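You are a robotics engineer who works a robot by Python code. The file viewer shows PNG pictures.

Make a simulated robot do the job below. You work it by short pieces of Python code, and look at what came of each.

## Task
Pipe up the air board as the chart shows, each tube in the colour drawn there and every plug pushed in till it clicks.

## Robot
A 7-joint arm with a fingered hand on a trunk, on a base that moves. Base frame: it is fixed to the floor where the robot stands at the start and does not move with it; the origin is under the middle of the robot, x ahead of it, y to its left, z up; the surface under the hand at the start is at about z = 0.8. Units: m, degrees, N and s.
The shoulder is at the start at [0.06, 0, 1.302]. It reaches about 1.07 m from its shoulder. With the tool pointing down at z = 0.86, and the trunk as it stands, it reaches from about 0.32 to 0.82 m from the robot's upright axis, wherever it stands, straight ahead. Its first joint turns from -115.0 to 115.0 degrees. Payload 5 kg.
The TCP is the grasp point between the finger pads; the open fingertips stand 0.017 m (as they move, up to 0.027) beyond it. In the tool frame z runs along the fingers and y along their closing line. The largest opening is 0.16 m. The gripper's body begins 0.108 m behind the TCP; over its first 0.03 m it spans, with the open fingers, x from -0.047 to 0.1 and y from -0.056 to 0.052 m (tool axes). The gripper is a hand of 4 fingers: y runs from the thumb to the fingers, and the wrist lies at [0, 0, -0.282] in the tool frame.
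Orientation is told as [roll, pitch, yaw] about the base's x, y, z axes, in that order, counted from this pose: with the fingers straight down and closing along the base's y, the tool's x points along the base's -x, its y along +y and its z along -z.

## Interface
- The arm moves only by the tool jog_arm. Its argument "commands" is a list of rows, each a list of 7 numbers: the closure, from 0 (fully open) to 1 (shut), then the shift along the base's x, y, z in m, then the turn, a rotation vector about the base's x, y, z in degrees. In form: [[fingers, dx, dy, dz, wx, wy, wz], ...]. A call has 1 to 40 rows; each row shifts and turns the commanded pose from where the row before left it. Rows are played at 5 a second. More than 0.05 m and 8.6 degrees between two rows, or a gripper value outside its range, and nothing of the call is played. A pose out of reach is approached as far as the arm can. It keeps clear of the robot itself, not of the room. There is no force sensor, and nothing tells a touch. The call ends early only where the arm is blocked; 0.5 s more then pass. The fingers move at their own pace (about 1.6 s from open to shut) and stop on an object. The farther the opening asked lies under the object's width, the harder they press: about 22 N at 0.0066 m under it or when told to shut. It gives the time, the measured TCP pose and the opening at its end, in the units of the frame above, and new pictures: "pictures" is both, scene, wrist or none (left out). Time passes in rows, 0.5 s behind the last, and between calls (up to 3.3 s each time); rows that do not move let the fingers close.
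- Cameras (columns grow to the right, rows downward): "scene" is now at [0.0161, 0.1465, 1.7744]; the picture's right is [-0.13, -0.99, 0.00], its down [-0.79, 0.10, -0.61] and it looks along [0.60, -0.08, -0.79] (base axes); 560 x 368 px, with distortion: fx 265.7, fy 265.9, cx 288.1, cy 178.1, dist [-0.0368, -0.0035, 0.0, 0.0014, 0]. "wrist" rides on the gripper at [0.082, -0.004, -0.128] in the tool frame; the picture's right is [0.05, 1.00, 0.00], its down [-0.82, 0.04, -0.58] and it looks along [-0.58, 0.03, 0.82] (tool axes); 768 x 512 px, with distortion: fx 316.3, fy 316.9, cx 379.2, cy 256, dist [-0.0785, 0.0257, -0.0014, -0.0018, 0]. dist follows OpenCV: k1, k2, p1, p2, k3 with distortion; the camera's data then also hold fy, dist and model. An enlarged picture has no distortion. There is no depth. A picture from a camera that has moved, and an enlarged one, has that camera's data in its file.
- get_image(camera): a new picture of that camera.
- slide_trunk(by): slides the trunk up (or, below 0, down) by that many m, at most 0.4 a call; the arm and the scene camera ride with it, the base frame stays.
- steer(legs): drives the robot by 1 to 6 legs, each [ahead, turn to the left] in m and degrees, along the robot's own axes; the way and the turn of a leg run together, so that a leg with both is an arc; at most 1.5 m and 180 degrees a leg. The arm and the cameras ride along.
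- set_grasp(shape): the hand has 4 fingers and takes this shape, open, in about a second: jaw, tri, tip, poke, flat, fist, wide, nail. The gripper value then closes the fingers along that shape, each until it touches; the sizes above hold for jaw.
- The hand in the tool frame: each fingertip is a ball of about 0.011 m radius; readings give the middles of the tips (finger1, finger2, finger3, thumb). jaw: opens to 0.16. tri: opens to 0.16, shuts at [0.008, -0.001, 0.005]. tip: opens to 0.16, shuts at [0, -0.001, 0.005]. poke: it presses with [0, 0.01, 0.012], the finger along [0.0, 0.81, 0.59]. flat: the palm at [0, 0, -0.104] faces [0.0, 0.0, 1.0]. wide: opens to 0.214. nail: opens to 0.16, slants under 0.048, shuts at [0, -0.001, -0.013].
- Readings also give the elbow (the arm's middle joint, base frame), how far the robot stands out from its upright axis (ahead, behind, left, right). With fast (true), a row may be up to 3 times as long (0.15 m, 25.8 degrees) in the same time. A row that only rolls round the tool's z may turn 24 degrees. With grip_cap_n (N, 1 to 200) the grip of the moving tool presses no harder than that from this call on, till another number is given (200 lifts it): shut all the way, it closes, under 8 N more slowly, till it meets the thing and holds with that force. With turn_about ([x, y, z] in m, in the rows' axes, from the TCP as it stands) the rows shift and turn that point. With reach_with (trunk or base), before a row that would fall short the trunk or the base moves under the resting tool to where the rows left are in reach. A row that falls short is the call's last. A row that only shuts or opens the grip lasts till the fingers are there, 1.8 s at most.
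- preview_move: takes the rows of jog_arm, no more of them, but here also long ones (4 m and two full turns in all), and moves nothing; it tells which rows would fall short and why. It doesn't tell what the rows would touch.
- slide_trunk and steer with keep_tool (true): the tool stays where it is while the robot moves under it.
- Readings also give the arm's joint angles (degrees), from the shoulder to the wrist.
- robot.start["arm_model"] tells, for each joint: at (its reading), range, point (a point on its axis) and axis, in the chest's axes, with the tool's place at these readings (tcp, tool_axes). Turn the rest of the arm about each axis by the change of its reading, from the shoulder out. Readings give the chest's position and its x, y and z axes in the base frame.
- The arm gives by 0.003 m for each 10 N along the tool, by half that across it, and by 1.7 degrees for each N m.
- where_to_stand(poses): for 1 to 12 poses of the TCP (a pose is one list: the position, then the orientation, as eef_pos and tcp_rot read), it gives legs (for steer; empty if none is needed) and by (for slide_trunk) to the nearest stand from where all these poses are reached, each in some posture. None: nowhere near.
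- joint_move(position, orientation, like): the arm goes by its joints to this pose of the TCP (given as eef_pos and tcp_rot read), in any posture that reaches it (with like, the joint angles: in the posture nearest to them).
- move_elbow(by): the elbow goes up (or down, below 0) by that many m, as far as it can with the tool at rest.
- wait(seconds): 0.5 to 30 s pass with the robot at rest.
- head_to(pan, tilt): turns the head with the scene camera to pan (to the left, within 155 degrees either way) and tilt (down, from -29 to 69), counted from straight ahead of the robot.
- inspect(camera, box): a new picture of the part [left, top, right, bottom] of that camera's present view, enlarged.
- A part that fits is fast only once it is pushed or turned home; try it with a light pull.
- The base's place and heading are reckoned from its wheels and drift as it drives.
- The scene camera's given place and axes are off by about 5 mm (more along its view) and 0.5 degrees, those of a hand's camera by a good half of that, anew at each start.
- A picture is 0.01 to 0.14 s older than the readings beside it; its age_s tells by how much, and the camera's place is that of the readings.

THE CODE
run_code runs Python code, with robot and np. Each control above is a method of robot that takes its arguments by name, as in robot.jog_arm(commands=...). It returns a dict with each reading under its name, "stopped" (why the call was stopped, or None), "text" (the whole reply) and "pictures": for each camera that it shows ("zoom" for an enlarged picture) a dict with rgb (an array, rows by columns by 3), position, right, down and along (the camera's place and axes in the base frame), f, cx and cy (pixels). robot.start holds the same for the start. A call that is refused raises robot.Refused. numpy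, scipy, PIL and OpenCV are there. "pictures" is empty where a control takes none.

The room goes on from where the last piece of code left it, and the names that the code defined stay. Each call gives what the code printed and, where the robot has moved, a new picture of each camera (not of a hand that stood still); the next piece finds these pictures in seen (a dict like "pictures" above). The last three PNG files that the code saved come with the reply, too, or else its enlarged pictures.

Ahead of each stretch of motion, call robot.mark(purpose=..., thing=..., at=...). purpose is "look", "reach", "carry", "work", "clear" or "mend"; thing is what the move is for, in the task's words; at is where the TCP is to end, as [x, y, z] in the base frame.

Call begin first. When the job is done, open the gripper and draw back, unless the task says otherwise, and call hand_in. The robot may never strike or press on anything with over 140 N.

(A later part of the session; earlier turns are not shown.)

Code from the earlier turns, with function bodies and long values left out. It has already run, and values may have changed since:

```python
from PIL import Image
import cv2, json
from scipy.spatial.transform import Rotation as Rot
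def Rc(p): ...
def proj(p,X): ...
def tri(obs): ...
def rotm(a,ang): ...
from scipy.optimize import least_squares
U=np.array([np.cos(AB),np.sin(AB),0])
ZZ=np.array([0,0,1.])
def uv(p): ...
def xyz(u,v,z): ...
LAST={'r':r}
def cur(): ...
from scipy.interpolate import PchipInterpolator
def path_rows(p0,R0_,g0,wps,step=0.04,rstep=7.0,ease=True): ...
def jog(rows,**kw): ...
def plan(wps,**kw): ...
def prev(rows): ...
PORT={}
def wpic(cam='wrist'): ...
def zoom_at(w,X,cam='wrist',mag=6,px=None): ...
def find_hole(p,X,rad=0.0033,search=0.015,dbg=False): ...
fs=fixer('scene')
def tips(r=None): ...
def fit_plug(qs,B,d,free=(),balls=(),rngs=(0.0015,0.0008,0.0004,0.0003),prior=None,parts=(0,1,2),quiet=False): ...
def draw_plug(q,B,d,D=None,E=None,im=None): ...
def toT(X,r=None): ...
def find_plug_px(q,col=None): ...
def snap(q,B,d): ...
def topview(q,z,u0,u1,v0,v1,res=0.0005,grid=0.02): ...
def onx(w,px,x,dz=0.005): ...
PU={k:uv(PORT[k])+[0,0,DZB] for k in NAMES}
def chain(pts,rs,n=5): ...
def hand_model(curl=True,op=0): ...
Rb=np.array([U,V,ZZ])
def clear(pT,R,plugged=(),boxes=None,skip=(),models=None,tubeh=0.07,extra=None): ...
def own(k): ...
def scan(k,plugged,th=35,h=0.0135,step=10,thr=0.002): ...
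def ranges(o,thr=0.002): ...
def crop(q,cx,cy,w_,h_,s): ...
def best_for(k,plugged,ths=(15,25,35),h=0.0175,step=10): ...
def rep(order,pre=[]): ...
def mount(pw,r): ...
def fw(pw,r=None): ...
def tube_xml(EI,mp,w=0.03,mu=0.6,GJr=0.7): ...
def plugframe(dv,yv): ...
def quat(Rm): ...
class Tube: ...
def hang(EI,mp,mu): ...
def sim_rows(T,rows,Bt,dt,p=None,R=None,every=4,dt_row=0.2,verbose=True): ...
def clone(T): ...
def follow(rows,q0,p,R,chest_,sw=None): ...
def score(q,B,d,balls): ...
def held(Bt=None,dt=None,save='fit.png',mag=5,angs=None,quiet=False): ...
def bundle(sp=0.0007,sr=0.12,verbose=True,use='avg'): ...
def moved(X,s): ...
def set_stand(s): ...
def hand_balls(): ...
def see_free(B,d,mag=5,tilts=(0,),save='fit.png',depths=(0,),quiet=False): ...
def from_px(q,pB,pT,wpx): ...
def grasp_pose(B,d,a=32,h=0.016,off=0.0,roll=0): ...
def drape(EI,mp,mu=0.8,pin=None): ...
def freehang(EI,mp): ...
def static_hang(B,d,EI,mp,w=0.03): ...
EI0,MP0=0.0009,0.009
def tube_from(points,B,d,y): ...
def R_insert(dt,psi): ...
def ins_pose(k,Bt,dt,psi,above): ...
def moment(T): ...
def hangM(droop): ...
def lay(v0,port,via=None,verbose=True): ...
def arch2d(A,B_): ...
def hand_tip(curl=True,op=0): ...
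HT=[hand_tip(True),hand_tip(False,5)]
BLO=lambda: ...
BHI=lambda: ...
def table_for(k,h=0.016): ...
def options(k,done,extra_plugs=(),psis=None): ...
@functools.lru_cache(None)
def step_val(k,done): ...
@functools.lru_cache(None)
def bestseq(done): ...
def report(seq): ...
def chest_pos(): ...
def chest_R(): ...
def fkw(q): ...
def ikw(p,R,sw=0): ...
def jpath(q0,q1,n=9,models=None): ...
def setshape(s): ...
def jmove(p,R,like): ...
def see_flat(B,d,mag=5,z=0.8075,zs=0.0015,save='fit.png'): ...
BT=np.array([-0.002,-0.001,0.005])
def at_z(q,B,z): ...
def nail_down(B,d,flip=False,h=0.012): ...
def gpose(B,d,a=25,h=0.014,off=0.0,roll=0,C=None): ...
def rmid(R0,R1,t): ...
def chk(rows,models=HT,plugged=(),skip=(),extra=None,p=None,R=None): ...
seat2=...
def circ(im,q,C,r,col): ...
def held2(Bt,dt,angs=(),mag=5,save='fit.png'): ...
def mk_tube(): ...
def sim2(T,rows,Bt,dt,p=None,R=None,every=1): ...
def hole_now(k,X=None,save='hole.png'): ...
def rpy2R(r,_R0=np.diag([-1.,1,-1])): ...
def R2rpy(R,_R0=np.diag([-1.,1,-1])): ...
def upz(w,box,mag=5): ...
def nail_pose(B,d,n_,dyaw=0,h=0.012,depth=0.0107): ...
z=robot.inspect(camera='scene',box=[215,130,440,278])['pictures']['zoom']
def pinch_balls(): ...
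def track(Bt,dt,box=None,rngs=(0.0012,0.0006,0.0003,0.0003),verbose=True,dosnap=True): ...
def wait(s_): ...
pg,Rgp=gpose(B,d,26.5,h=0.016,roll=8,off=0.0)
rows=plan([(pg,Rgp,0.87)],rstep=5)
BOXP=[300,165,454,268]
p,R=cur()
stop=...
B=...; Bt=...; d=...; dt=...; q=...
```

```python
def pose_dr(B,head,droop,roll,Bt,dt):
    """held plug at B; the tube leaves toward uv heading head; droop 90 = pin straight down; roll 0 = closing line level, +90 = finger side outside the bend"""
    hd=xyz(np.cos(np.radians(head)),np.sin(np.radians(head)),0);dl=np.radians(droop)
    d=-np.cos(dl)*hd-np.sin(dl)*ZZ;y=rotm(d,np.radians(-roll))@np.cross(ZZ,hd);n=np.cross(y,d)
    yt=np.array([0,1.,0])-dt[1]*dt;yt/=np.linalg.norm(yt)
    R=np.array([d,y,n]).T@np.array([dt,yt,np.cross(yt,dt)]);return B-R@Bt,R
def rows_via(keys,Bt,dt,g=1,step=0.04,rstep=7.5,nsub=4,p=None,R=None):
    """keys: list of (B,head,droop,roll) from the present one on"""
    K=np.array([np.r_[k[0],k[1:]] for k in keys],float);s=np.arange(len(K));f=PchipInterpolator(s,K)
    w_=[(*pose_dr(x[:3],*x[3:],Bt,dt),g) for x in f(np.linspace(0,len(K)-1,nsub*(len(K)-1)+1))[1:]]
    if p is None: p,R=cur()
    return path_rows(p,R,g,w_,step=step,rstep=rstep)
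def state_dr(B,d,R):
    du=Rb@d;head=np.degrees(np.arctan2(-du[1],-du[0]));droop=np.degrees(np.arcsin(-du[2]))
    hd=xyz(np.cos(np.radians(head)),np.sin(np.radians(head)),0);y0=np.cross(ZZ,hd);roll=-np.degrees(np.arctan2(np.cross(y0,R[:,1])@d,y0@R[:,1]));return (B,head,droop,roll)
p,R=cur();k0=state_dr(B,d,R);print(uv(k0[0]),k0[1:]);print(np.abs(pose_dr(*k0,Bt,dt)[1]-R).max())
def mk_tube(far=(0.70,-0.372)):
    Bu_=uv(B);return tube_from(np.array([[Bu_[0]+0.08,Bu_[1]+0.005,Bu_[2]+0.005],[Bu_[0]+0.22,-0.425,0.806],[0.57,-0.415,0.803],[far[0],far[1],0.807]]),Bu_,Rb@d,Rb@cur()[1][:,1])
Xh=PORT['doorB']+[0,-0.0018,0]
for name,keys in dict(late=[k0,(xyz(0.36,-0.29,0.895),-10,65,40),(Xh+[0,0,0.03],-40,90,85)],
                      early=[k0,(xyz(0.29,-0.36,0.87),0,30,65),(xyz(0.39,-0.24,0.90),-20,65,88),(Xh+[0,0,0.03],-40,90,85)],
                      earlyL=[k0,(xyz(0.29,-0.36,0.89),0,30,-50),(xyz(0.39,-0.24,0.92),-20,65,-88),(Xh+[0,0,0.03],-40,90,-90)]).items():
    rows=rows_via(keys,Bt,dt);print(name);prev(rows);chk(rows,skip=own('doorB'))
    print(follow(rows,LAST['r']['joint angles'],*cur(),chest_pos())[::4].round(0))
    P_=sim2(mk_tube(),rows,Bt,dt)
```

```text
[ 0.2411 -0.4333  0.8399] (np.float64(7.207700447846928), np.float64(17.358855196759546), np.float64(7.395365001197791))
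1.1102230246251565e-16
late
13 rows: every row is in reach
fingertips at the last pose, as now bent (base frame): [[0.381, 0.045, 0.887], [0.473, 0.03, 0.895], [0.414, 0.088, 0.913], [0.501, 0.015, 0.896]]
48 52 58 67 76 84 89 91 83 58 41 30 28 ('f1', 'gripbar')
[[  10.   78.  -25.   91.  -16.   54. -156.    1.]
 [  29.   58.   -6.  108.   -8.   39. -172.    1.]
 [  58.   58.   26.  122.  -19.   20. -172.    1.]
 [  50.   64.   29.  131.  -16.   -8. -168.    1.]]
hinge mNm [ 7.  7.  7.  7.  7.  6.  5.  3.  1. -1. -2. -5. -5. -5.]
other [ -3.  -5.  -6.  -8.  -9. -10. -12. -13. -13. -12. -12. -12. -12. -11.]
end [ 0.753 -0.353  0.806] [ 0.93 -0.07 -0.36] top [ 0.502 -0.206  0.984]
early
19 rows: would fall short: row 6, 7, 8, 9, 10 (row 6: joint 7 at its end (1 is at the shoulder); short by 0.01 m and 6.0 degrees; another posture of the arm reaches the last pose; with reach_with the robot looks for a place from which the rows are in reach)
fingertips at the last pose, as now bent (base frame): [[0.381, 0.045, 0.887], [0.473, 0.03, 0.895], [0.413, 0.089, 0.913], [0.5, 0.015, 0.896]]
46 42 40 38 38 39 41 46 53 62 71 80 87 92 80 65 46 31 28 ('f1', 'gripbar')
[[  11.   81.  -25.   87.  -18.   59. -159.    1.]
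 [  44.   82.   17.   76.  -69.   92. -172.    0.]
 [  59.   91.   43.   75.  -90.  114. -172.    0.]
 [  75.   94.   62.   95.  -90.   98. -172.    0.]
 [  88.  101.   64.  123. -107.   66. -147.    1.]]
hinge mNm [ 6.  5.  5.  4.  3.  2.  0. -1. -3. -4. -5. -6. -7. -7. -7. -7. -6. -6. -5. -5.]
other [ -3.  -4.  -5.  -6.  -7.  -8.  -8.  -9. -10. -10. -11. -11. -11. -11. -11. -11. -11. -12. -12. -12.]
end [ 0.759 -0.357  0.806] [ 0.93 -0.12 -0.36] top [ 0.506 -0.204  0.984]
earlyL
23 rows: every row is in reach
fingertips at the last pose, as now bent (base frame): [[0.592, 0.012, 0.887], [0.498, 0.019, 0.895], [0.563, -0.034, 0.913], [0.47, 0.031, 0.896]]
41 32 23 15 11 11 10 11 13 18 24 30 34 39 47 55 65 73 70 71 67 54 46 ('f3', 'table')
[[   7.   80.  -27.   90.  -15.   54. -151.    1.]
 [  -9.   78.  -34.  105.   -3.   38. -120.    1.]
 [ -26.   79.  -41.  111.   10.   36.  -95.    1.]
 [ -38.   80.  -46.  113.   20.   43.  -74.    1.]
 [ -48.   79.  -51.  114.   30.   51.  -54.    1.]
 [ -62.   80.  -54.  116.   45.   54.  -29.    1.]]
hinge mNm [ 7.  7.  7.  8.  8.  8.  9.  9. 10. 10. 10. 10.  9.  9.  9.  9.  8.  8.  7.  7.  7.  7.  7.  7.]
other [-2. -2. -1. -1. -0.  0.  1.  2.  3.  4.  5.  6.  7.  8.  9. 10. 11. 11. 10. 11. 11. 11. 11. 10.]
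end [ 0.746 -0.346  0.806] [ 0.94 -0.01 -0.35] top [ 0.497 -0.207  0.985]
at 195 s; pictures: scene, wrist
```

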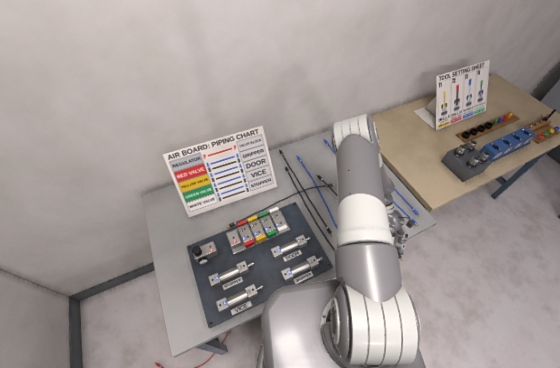

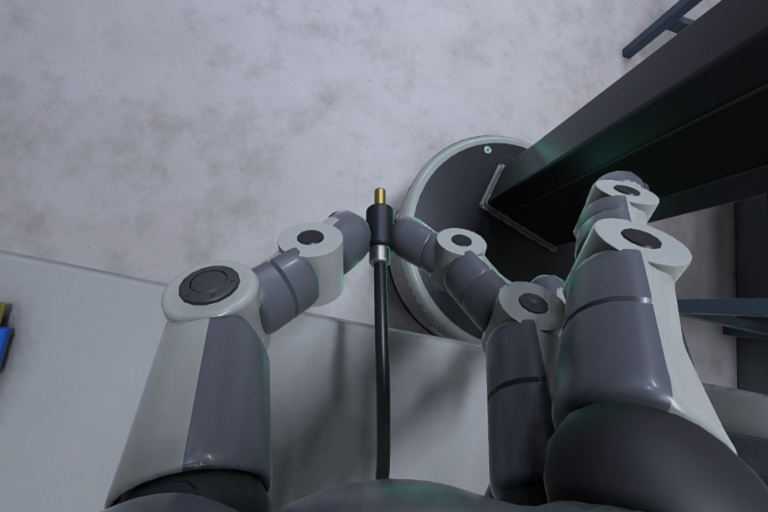

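```python
def locate(k,names,guess=None,verbose=True,save=None):
    """place of port k in the frame of the present wrist reading, from the ports that the wrist camera sees"""
    w=LAST.get('w') or fw(wpic());sh=np.zeros(3) if guess is None else guess-PORT[k];obs=[];tiles=[]
    w=fw(w)
    for j in [k]+[n for n in names if n!=k]:
        X=PORT[j]+sh;cc=(X-w['position'])@Rc(w)
        if cc[2]<0.04 or abs(cc[0]/cc[2])>1.3 or abs(cc[1]/cc[2])>0.9: continue
        c=proj(w,X)
        if not(12<c[0]<756 and 12<c[1]<500): continue
        pz=fw(zoom_at(w,X,mag=6));h=find_hole(pz,X,search=0.006)
        if h is None or h['rms']>0.00015 or h['n']<36 or abs(h['rad']-0.0035)>0.0003: continue
        obs.append((j,np.array([(h['px'][0]-pz['cx'])/pz['f'],(h['px'][1]-pz['cy'])/pz['f']]),h['rad'],X))
    if not obs: print('no hole seen');return None
    o=w['position'];RC=Rc(w);C=PORT[k]
    def f(x):
        Rr=Rot.from_rotvec(x[3:]*0.01).as_matrix();out=[(x[:3]*1e-3-sh)/0.003,x[3:]*0.01/np.radians(0.3)]
        for j,m,rad,X in obs:
            Y=C+x[:3]*1e-3+Rr@(PORT[j]-C);cc=(Y-o)@RC
            out.append((cc[:2]/cc[2]-m)*cc[2]/(0.00003 if j==k else 0.00025))
            out.append([((Y[2]-o[2])/(X[2]-o[2])*rad/0.0035-1)/0.012])
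        return np.concatenate(out)
    s=least_squares(f,np.r_[sh*1e3,0,0,0]);cov=np.linalg.inv(s.jac.T@s.jac)
    if verbose: print('seen',[(j,round(rad*1e3,2)) for j,m,rad,X in obs],'shift',s.x[:3].round(2),'rot',np.degrees(s.x[3:]*0.01).round(2),'sd',np.sqrt(np.diag(cov))[:3].round(2),'chi %.1f'%(2*s.cost))
    return C+s.x[:3]*1e-3
def report_ins(B,d,Xh):
    tip=B+0.0129*d;R=cur()[1];fwd=R[:,2]*[1,1,0];fwd/=np.linalg.norm(fwd);lf=np.cross(ZZ,fwd);e=tip-Xh
    print('tip-hole fwd %.2f left %.2f up %.2f | tilt pin fwd %.1f left %.1f | gap %.2f'%(e@fwd*1e3,e@lf*1e3,e[2]*1e3,np.degrees(np.arcsin(d@fwd)),np.degrees(np.arcsin(d@lf)),(B-Xh)[2]*1e3))
for psi in (20,25,30,35):
    pi_,Ri=ins_pose('doorB',Bt,dt,psi,0);print(psi,clear(uv(pi_),Ri,skip=own('doorB'),models=HT))
keys=[k0,(xyz(0.36,-0.29,0.895),-10,65,36),(Xh+[0,0,0.023],-40,90,70)]
rows=rows_via(keys,Bt,dt);t=prev(rows);chk(rows,skip=own('doorB'))
if 'every row' in t:
    r=jog(rows,grip_cap_n=22)
    for i in range(3):
        Bt,dt,B,d,q,s,off=track(Bt,dt)
        if i<2: wait(0.5)
    Image.fromarray(draw_plug(q,B,d,None,q['E'])).save('fit.png')
```

```text
20 (np.float64(0.009805699673608845), 'f1', 'gripA')
25 (np.float64(0.007186913451553751), 'f1', 'gripbar')
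30 (np.float64(0.0022294857296463466), 'f1', 'gripbar')
35 (np.float64(-0.0009099303471051014), 'f1', 'gripbar')
13 rows: every row is in reach
fingertips at the last pose, as now bent (base frame): [[0.39, 0.071, 0.88], [0.475, 0.033, 0.888], [0.433, 0.105, 0.906], [0.498, 0.012, 0.889]]
47 52 58 68 77 84 90 90 74 50 37 29 22 ('f1', 'gripbar')
t 198.5 stop None uvz [ 0.4661 -0.1299  0.8932] rot [1.3, -28.6, 47.3] open 0.0079 q [42.8, 63.1, 23.0, 134.8, -16.3, -24.7, -142.7] chest [0.0492, 0.0005, 1.3625]
t 198.5 sc 68 a 29.5 skew -1.0 h 16.49 off 0.34 y 2.48 open 0.0079
t 199.3 sc 70 a 29.5 skew -1.0 h 16.48 off 0.35 y 2.47 open 0.0079
t 199.8 sc 70 a 29.6 skew -1.0 h 16.47 off 0.33 y 2.48 open 0.0079
at 200 s; pictures: scene, wrist, fit.png
```

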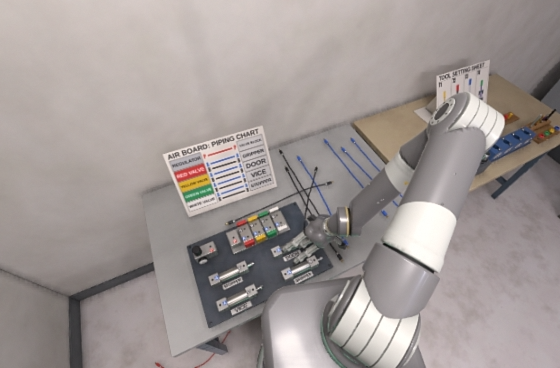

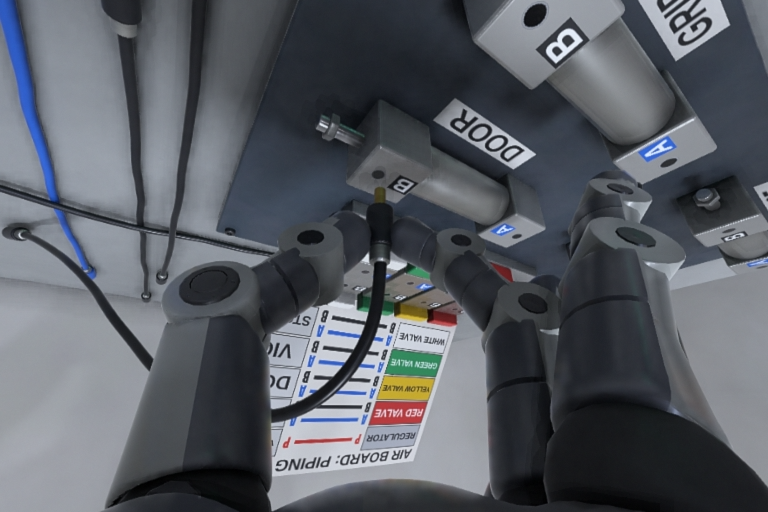

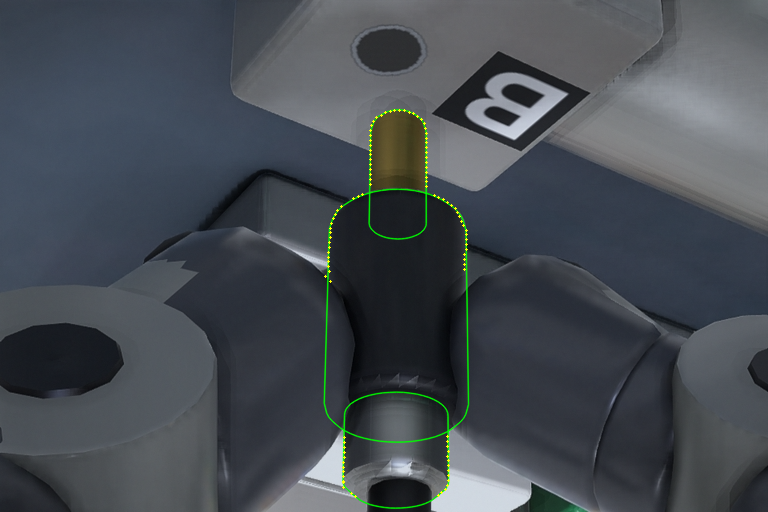

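```python
Xh=locate('doorB',['doorA','gripA','gripB','stopB','whtA','grnA','yelA'],Xh)
report_ins(B,d,Xh)
```

```text
seen [('doorB', np.float64(3.52)), ('doorA', np.float64(3.45)), ('gripA', np.float64(3.48)), ('gripB', np.float64(3.51)), ('whtA', np.float64(3.36)), ('grnA', np.float64(3.31))] shift [ 0.18 -2.05 -0.33] rot [-0.04  0.09 -0.01] sd [0.12 0.15 0.16] chi 29.1
tip-hole fwd -0.32 left 1.06 up 9.62 | tilt pin fwd -1.0 left 0.2 | gap 22.52
at 200 s; pictures: 554_zoom.png, 555_zoom.png, 556_zoom.png
```

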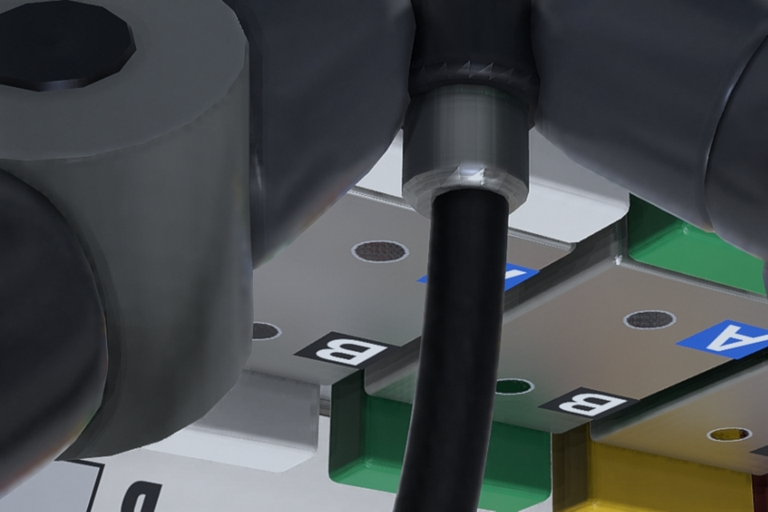

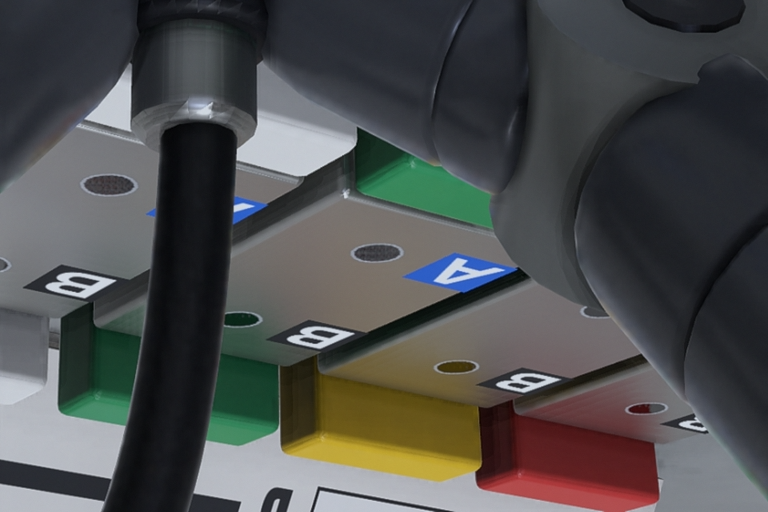

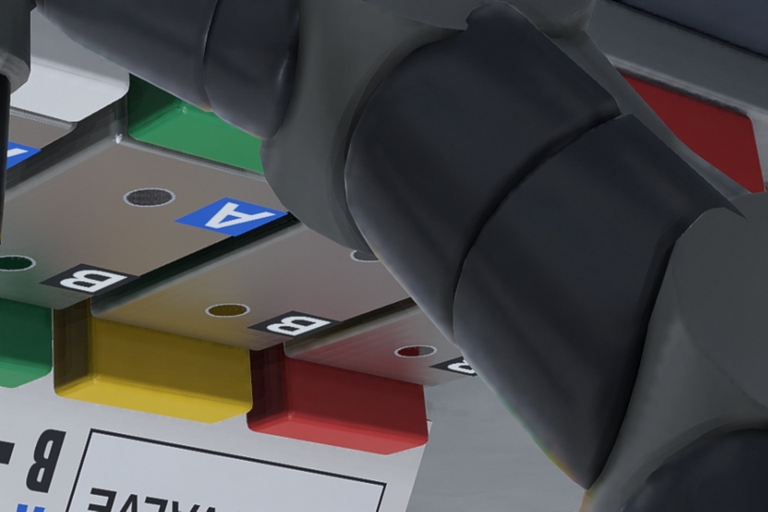

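```python
robot.mark(purpose='work',thing='push the black plug into DOOR port B',at=list(map(float,Xh-cur()[1]@Bt)))
tip=B+0.0129*d;dl=Xh+[0,0,0.0015]-tip
r=jog([[1,dl[0],dl[1],dl[2]*0.6,0,0,0],[1,0,0,dl[2]*0.4,0,0,0]],grip_cap_n=22)
Xh=locate('doorB',['doorA','gripA','gripB'],Xh)
Bt,dt,B,d,q,s,off=track(Bt,dt);report_ins(B,d,Xh)
Image.fromarray(draw_plug(q,B,d,None,q['E'])).save('fit.png')
```

```text
t 200.6 stop None uvz [ 0.4683 -0.1314  0.8836] rot [1.3, -28.6, 47.3] open 0.0079 q [42.5, 64.6, 22.5, 133.6, -16.7, -25.0, -142.6] chest [0.0492, 0.0003, 1.3624]
seen [('doorA', np.float64(3.44)), ('gripA', np.float64(3.47)), ('gripB', np.float64(3.5))] shift [ 0.92 -2.19 -0.86] rot [-0.01  0.02 -0.03] sd [0.16 0.45 0.61] chi 1.5
t 200.6 sc 70 a 29.7 skew -1.1 h 16.52 off 0.28 y 2.49 open 0.0079
tip-hole fwd 0.44 left -0.45 up 0.70 | tilt pin fwd -1.1 left 0.1 | gap 13.60
at 201 s; pictures: scene, wrist, fit.png
```

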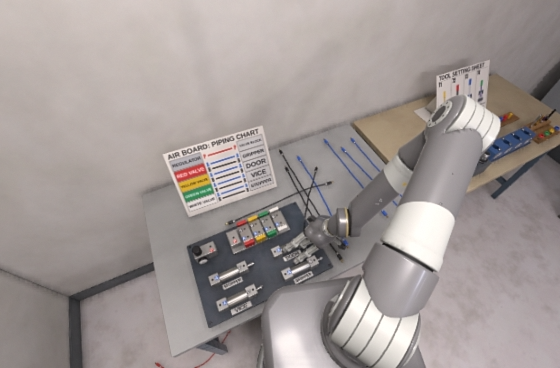

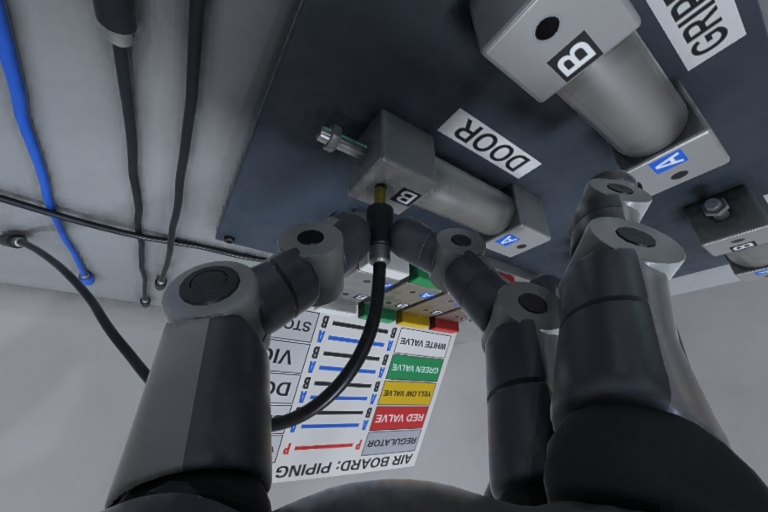

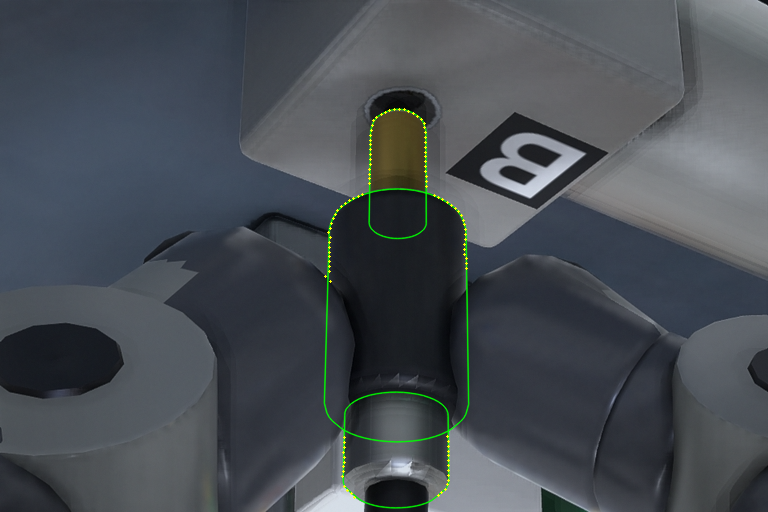

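```python
tip=B+0.0129*d;dl=(Xh-tip)*0.7
r=jog([[1,dl[0],dl[1],-0.002,0,0,0],[1,0,0,-0.002,0,0,0],[1,0,0,-0.002,0,0,0]],grip_cap_n=22)
Xh=locate('doorB',['doorA','gripA','gripB'],Xh)
def track_in(Bt,dt,box=None,verbose=True):
    """as track, for a plug whose pin is hidden"""
    q=fw(robot.inspect(camera='wrist',box=box or BOXP)['pictures']['zoom']);p,R=cur();balls=pinch_balls()
    B0_=p+R@Bt;d0_=R@dt;los=B0_-q['position'];los/=np.linalg.norm(los);best=None
    for sh in (0,-0.002,-0.004,0.002):
        try:
            B,d,D_,E_=fit_plug([q],B0_+sh*d0_,d0_,balls=balls,rngs=(0.0012,0.0006,0.0003),quiet=True,parts=(1,2),prior=lambda b,d:np.r_[np.cross(b-B0_,d0_)/0.0002,(d-d0_)/0.01]);s=score(q,B,d,balls)
        except Exception as ex: continue
        if best is None or s>best[0]: best=(s,B,d,E_)
    s,B,d,E_=best
    Bt=R.T@(B-p);dt=R.T@d;h=(Bt-BT)@dt;off=Bt-h*dt-BT;n=np.cross([0,1,0],dt)
    if verbose: print('t %.1f sc %.0f a %.1f skew %.1f h %.2f off %.2f y %.2f'%(LAST['r']['clock'],s,np.degrees(np.arctan2(dt[0],dt[2])),np.degrees(np.arcsin(dt[1])),h*1e3,off@n*1e3,off[1]*1e3))
    q['E']=E_[0];return Bt,dt,B,d,q,s,off@n
Bt,dt,B,d,q,s,off=track_in(Bt,dt);report_ins(B,d,Xh)
Image.fromarray(draw_plug(q,B,d,None,q['E'])).save('fit.png')
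```

```text
t 201.4 stop None uvz [ 0.4676 -0.1307  0.8784] rot [1.3, -28.7, 47.3] open 0.0079 q [42.3, 65.3, 22.1, 133.2, -16.8, -25.4, -142.6] chest [0.049, 0.0003, 1.3625]
seen [('doorA', np.float64(3.46)), ('gripA', np.float64(3.49)), ('gripB', np.float64(3.51))] shift [ 0.48 -1.79 -0.88] rot [ 0.03 -0.   -0.06] sd [0.16 0.46 0.59] chi 1.2
t 201.4 sc 55 a 29.9 skew -1.0 h 16.46 off 0.08 y 2.50
tip-hole fwd 0.40 left -0.01 up -4.41 | tilt pin fwd -1.2 left 0.2 | gap 8.49
at 202 s; pictures: scene, wrist, fit.png
```

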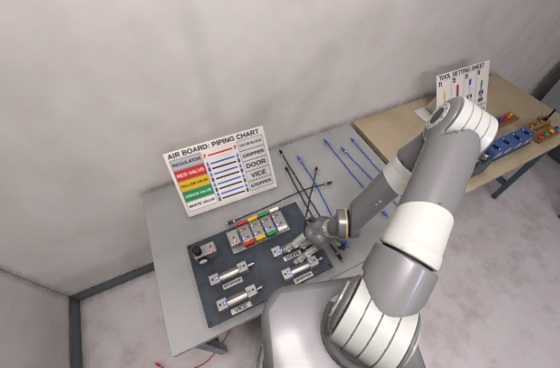

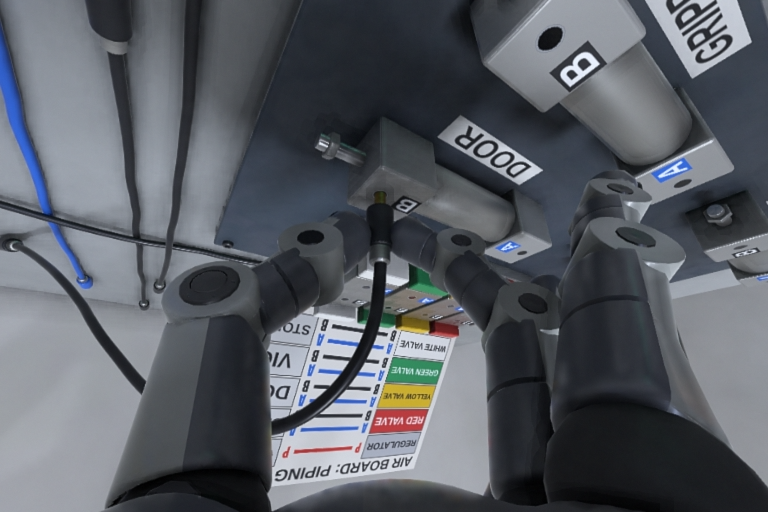

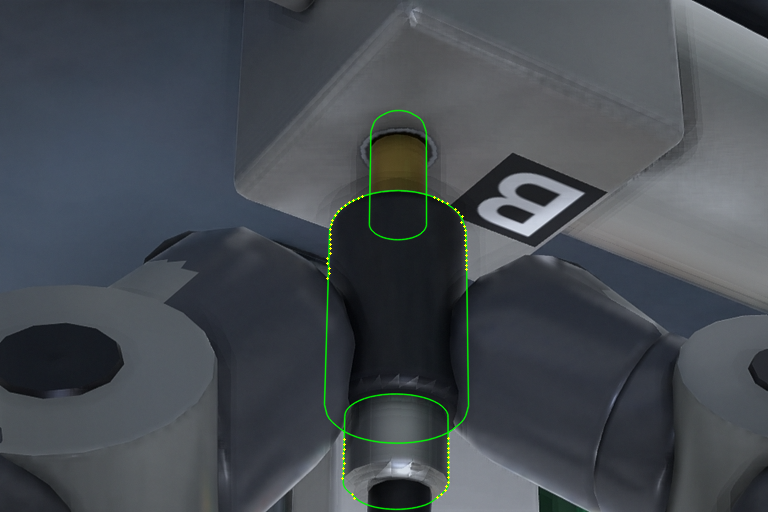

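```python
ims=[]
for dz in (0.0085,0.003):
    r=jog([[1,0,0,-dz/2,0,0,0]]*2,grip_cap_n=22)
    Xh=locate('doorB',['doorA','gripA','gripB'],Xh)
    Bt,dt,B,d,q,s,off=track_in(Bt,dt);report_ins(B,d,Xh)
    ims.append(draw_plug(q,B,d,None,q['E'])[60:,150:650])
Image.fromarray(np.hstack(ims)).save('fit.png');print(np.array(r['fingertips']))
```

```text
t 202.3 stop None uvz [ 0.4669 -0.1294  0.8731] rot [1.3, -28.8, 47.4] open 0.008 q [42.2, 66.3, 21.8, 132.6, -17.0, -25.9, -142.6] chest [0.0478, 0.0008, 1.3626]
seen [('doorA', np.float64(3.46)), ('gripA', np.float64(3.5)), ('gripB', np.float64(3.52))] shift [-0.41 -0.8  -0.68] rot [0.05 0.04 0.01] sd [0.16 0.46 0.58] chi 1.7
t 202.3 sc 48 a 29.7 skew -1.4 h 15.93 off 0.15 y 2.56
tip-hole fwd 0.38 left 0.04 up -9.39 | tilt pin fwd -0.9 left -0.2 | gap 3.51
t 203.1 stop None uvz [ 0.4673 -0.1305  0.8699] rot [1.3, -28.8, 47.3] open 0.008 q [42.0, 66.9, 21.5, 132.2, -17.1, -26.2, -142.5] chest [0.0482, 0.0008, 1.3624]
seen [('doorA', np.float64(3.44)), ('gripA', np.float64(3.48)), ('gripB', np.float64(3.5))] shift [ 0.49 -1.64 -1.05] rot [ 0.06  0.04 -0.06] sd [0.16 0.47 0.57] chi 1.9
t 203.1 sc 41 a 29.5 skew -1.5 h 16.02 off -0.01 y 2.60
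tip-hole fwd 0.49 left 0.03 up -12.32 | tilt pin fwd -0.7 left -0.3 | gap 0.58
[[ 0.0299  0.1015  0.0033]
 [ 0.0002  0.0149  0.0065]
 [-0.03    0.0938  0.0043]
 [-0.0001 -0.0152  0.0033]]
at 203 s; pictures: scene, wrist, fit.png
```

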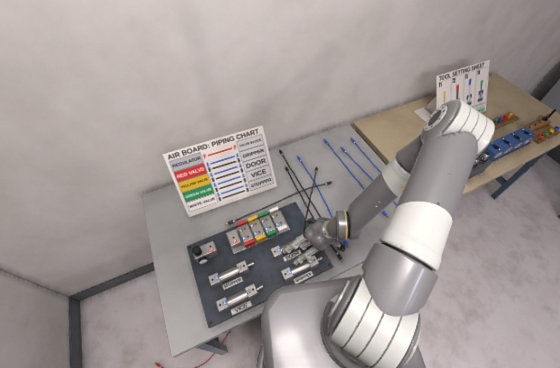

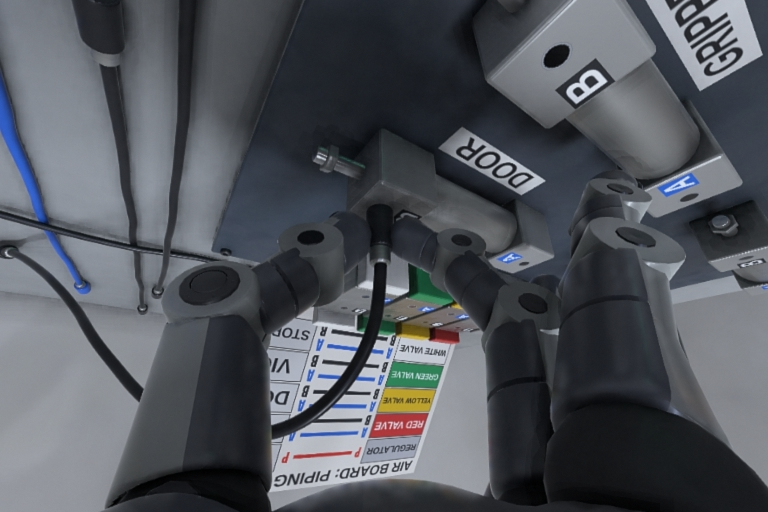

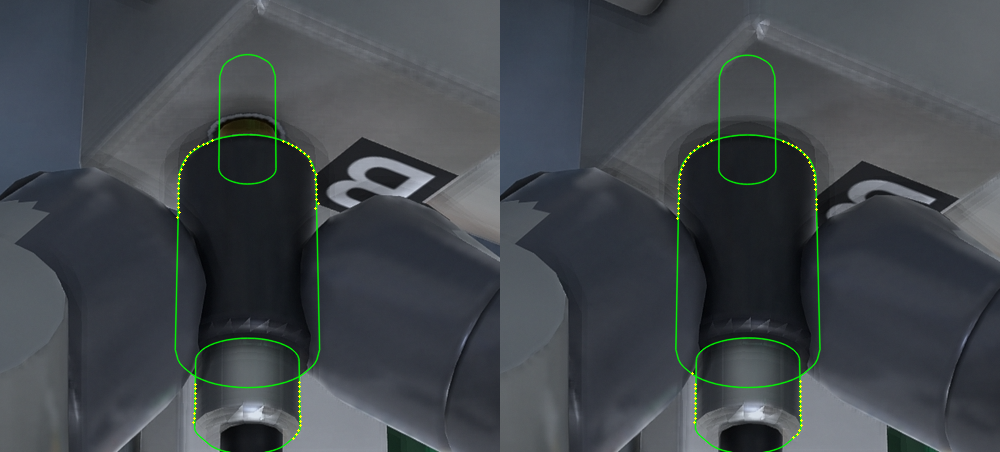

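```python
ims=[]
for dz in (0.003,-0.0095):
    r=jog([[1,0,0,-dz/2,0,0,0]]*2,grip_cap_n=22)
    Xh=locate('doorB',['doorA','gripA','gripB'],Xh)
    Bt,dt,B,d,q,s,off=track_in(Bt,dt);report_ins(B,d,Xh)
    ims.append(draw_plug(q,B,d,None,q['E'])[60:,150:650])
Image.fromarray(np.hstack(ims)).save('fit.png');print(np.array(r['fingertips']))
```

```text
t 203.8 stop None uvz [ 0.4674 -0.13    0.8692] rot [1.1, -28.9, 47.3] open 0.0081 q [42.0, 67.1, 21.5, 132.0, -17.2, -26.2, -142.5] chest [0.0477, 0.0008, 1.3626]
seen [('doorA', np.float64(3.5)), ('gripA', np.float64(3.52)), ('gripB', np.float64(3.55))] shift [ 0.2  -1.19 -0.02] rot [ 0.04 -0.06 -0.16] sd [0.16 0.47 0.56] chi 2.1
t 203.8 sc 35 a 29.7 skew -1.3 h 15.96 off -0.07 y 2.63
tip-hole fwd 0.67 left -0.06 up -13.98 | tilt pin fwd -0.8 left -0.3 | gap -1.08
t 204.5 stop None uvz [ 0.4673 -0.1308  0.8697] rot [1.5, -28.5, 47.1] open 0.0073 q [41.7, 66.5, 21.5, 132.4, -17.0, -26.0, -142.1] chest [0.0497, -0.0006, 1.3622]
seen [('doorA', np.float64(3.41)), ('gripA', np.float64(3.46)), ('gripB', np.float64(3.46))] shift [ 0.04 -2.41 -1.21] rot [ 0.05  0.07 -0.12] sd [0.16 0.46 0.57] chi 2.1
t 204.5 sc 44 a 30.3 skew -0.8 h 17.51 off -0.32 y 2.40
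tip-hole fwd 0.94 left 0.16 up -13.85 | tilt pin fwd -1.8 left 0.6 | gap -0.95
[[ 0.0299  0.1015  0.0033]
 [ 0.0002  0.0149  0.0065]
 [-0.03    0.0938  0.0043]
 [ 0.0004 -0.0161  0.0037]]
at 205 s; pictures: scene, wrist, fit.png
```

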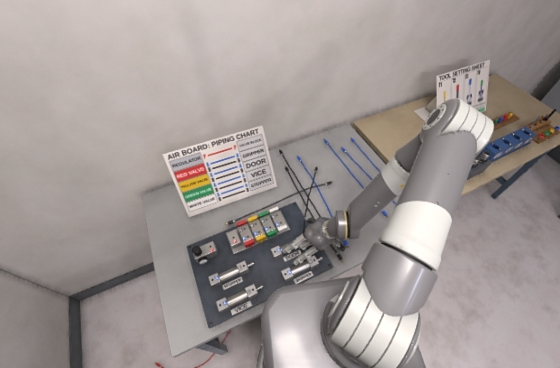

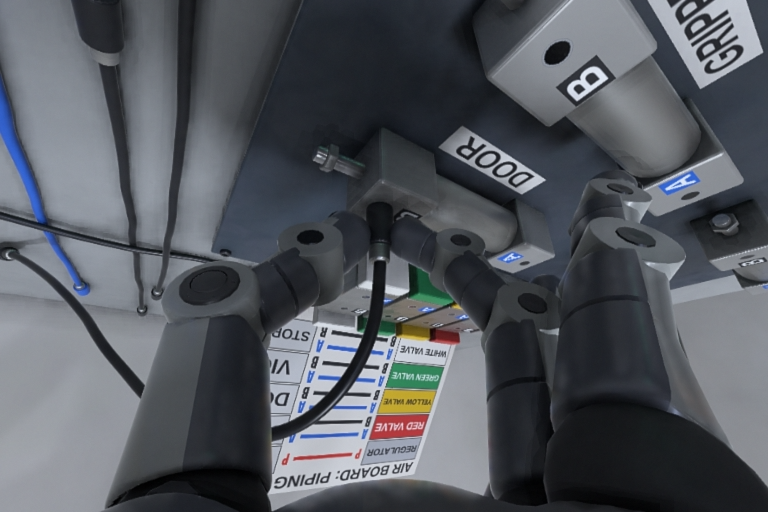

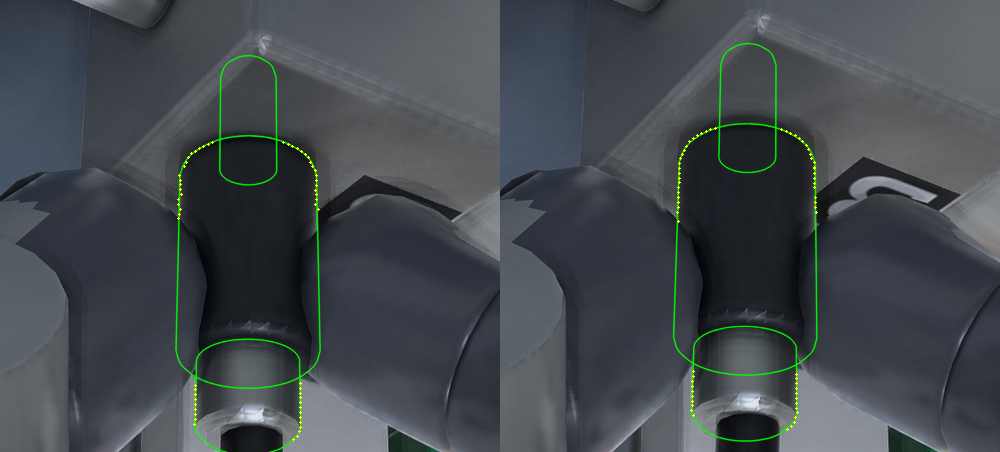

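```python
ws=fs(wpic('scene'));qs=fs(zoom_at(ws,xyz(0.74,-0.37,0.81),cam='scene',mag=6));Image.fromarray(cv2.resize(qs['rgb'],None,fx=2,fy=2,interpolation=cv2.INTER_CUBIC)).save('b.png')
Image.fromarray(topview(qs,0.807,0.62,0.86,-0.52,-0.2,res=0.0004)).save('c.png')
z=fw(robot.inspect(camera='wrist',box=[0,200,128,285])['pictures']['zoom']);Image.fromarray(z['rgb']).save('a.png')
DONE=['doorB']
```

```text
at 205 s; pictures: b.png, c.png, a.png
```

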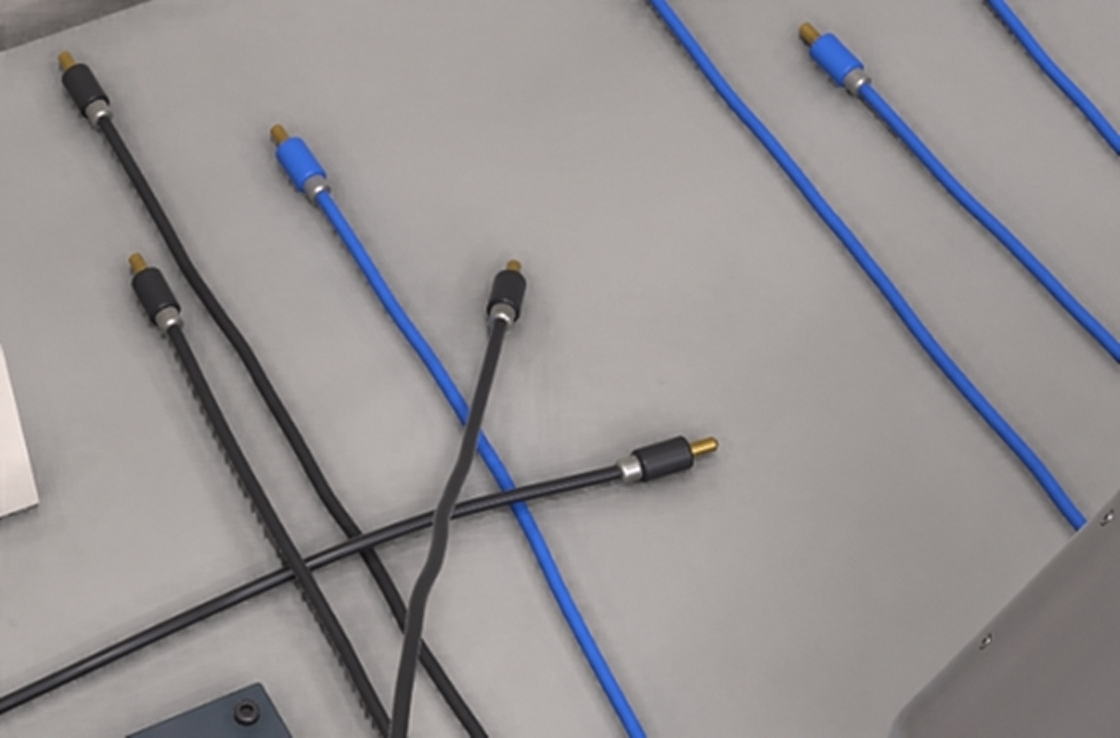

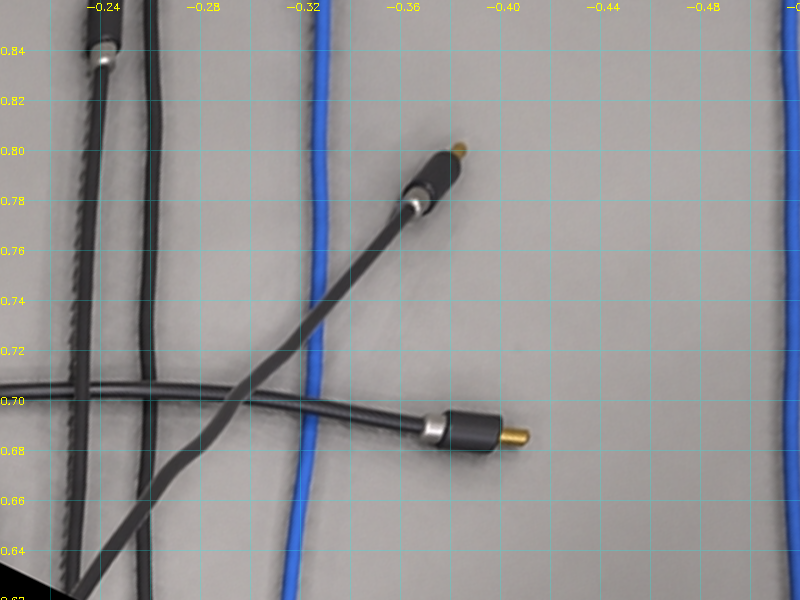

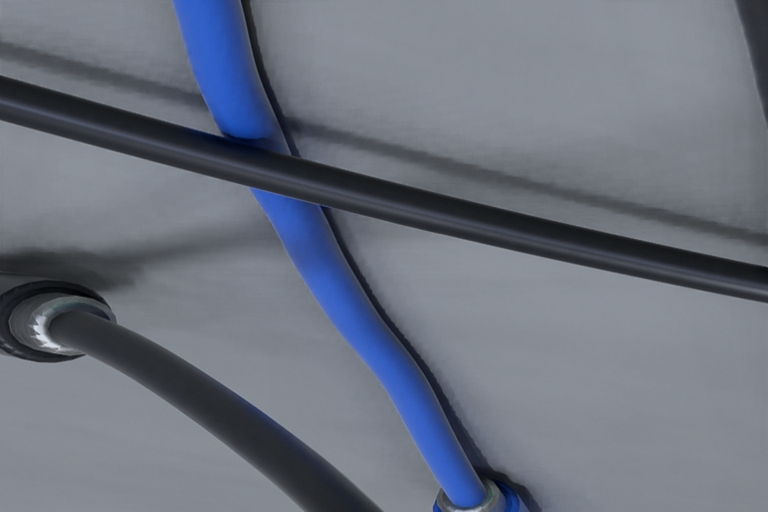

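```python
def slant_guess(tip,head,slope):
    d=xyz(np.cos(np.radians(head))*np.cos(np.radians(slope)),np.sin(np.radians(head))*np.cos(np.radians(slope)),-np.sin(np.radians(slope)))
    T_=xyz(tip[0],tip[1],0.8+0.0028*np.cos(np.radians(slope))-0.0005);return T_-0.0129*d,d
def tip_prior(b,dd,s_=0.0005): return np.array([((b+0.0129*dd)[2]-0.8-0.0022)/s_])
# scene correction from the ports as they are seen now
res_=[]
for sl in (15,22,30):
    B2,d2=slant_guess((0.797,-0.383),-42,sl);B2=snap(qs,B2,d2)
    B2,d2,D_,E_=fit_plug([qs],B2,d2,rngs=(0.003,0.002,0.001,0.001),prior=tip_prior,quiet=True)
    du=Rb@d2;print(sl,uv(B2),'head %.1f slope %.1f'%(np.degrees(np.arctan2(du[1],du[0])),np.degrees(np.arcsin(-du[2]))),score(qs,B2,d2,()))
Image.fromarray(cv2.resize(draw_plug(qs,B2,d2,None,E_[0])[100:200,200:310],None,fx=6,fy=6,interpolation=cv2.INTER_CUBIC)).save('b.png')
Image.fromarray(draw_plug(z,B2,d2)).save('a.png')
c1,_=tri([(qs,(251,159)),(z,(62,328))]);print('collar end',uv(c1),_,'model',uv(B2-0.03*d2))
```

```text
15 [ 0.7941 -0.3785  0.8051] head -39.4 slope 13.1 0
22 [ 0.7942 -0.3785  0.8051] head -39.3 slope 13.0 0
30 [ 0.7942 -0.3785  0.8051] head -39.4 slope 13.0 0
collar end [ 0.7741 -0.3638  0.8121] [0.0007, 0.0007] model [ 0.7716 -0.36    0.8118]
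at 205 s; pictures: b.png, a.png
```

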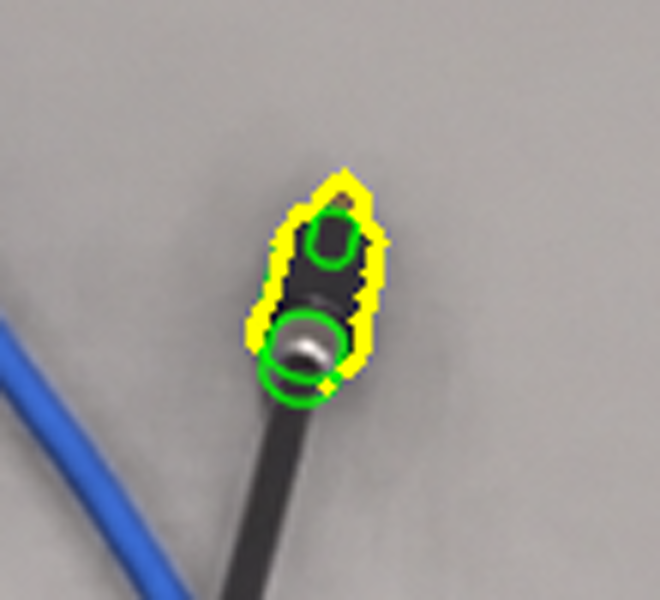

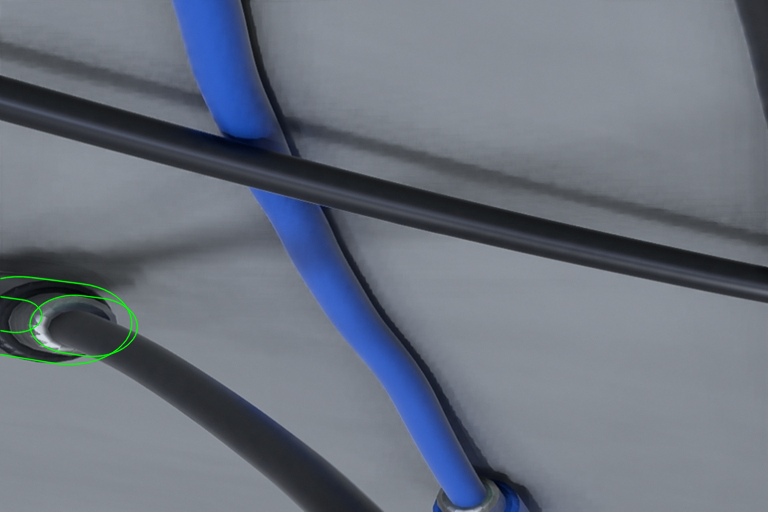

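```python
def arch_tube(k,head,span,zend=0.81,EI=None,mp=None,top=0.13,rest=2.0):
    global EI0,MP0
    e0,m0=EI0,MP0
    if EI: EI0=EI
    if mp: MP0=mp
    P=PU[k];hd=np.array([np.cos(np.radians(head)),np.sin(np.radians(head)),0])
    pts_=np.array([P+0.012*hd+[0,0,0.075],P+0.2*span*hd+[0,0,top*0.95],P+0.4*span*hd+[0,0,top],P+0.7*span*hd+[0,0,top*0.4+0.3*(zend-P[2])],P+span*hd+[0,0,zend-P[2]]])
    T=tube_from(pts_,P,np.array([0,0,-1.]),np.cross([0,0,1.],hd));T.rest(rest);EI0,MP0=e0,m0;return T
def to_base(P_): return np.asarray(P_)@Rb
def overlay(pic,P_,col,im=None):
    im=pic['rgb'].copy() if im is None else im;X=to_base(P_);ok=(X-pic['position'])@pic['along']>0.03
    cc=(X-pic['position'])@Rc(pic);ok&=(np.abs(cc[:,0])<1.5*cc[:,2])&(np.abs(cc[:,1])<1.2*cc[:,2])
    for c in np.atleast_2d(proj(pic,X[ok])): cv2.circle(im,(int(round(c[0])),int(round(c[1]))),2,col,-1)
    return im
w=fw(wpic());qs2=fs(zoom_at(ws,xyz(0.62,-0.25,0.9),cam='scene',mag=3));im1=None;im2=None
for EI,col in ((0.0006,(255,0,0)),(0.0009,(0,255,0)),(0.0015,(255,255,0))):
    T=arch_tube('doorB',-38,0.41,EI=EI,top=0.11);e_,dd=T.end();P_=T.pts()
    print(EI,e_.round(3),'slope %.0f'%np.degrees(np.arcsin(-dd[2])),'top %.3f'%P_[:,2].max(),moment(T).round(3))
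    im1=overlay(w,P_,col,im1);im2=overlay(qs2,P_,col,im2)
Image.fromarray(im1).save('a.png');Image.fromarray(cv2.resize(im2,None,fx=1.6,fy=1.6)).save('b.png')
for k,head in (('doorB',-125),('doorB',-135),('doorB',-150),('doorB',-180),('gripB',-135),('yelB',-160),('whtA',-150),('stopB',180),('viceA',180)):
    T=arch_tube(k,head,0.42,zend=0.85,top=0.1,rest=3);e_,dd=T.end();print(k,head,e_.round(3),'droop %.0f'%np.degrees(np.arcsin(-dd[2])),'top %.3f'%T.pts()[:,2].max())
```

```text
0.0006 [ 0.783 -0.37   0.807] slope -0 top 0.956 [0.    0.007 0.   ]
0.0009 [ 0.785 -0.372  0.806] slope 21 top 0.964 [-0.    0.01  0.  ]
0.0015 [ 0.785 -0.373  0.808] slope 30 top 0.966 [0.    0.019 0.   ]
doorB -125 [ 0.278 -0.209  0.572] droop 88 top 0.921
doorB -135 [ 0.284 -0.22   0.576] droop 89 top 0.921
doorB -150 [ 0.288 -0.219  0.576] droop 88 top 0.921
doorB -180 [ 0.248 -0.126  0.562] droop 80 top 0.920
gripB -135 [ 0.226 -0.218  0.535] droop 83 top 0.917
yelB -160 [ 0.257 -0.103  0.721] droop 61 top 0.946
whtA -150 [ 0.257 -0.244  0.696] droop 67 top 0.941
stopB 180 [0.249 0.124 0.564] droop 80 top 0.920
viceA 180 [0.201 0.246 0.536] droop 83 top 0.917
at 205 s; pictures: a.png, b.png
```

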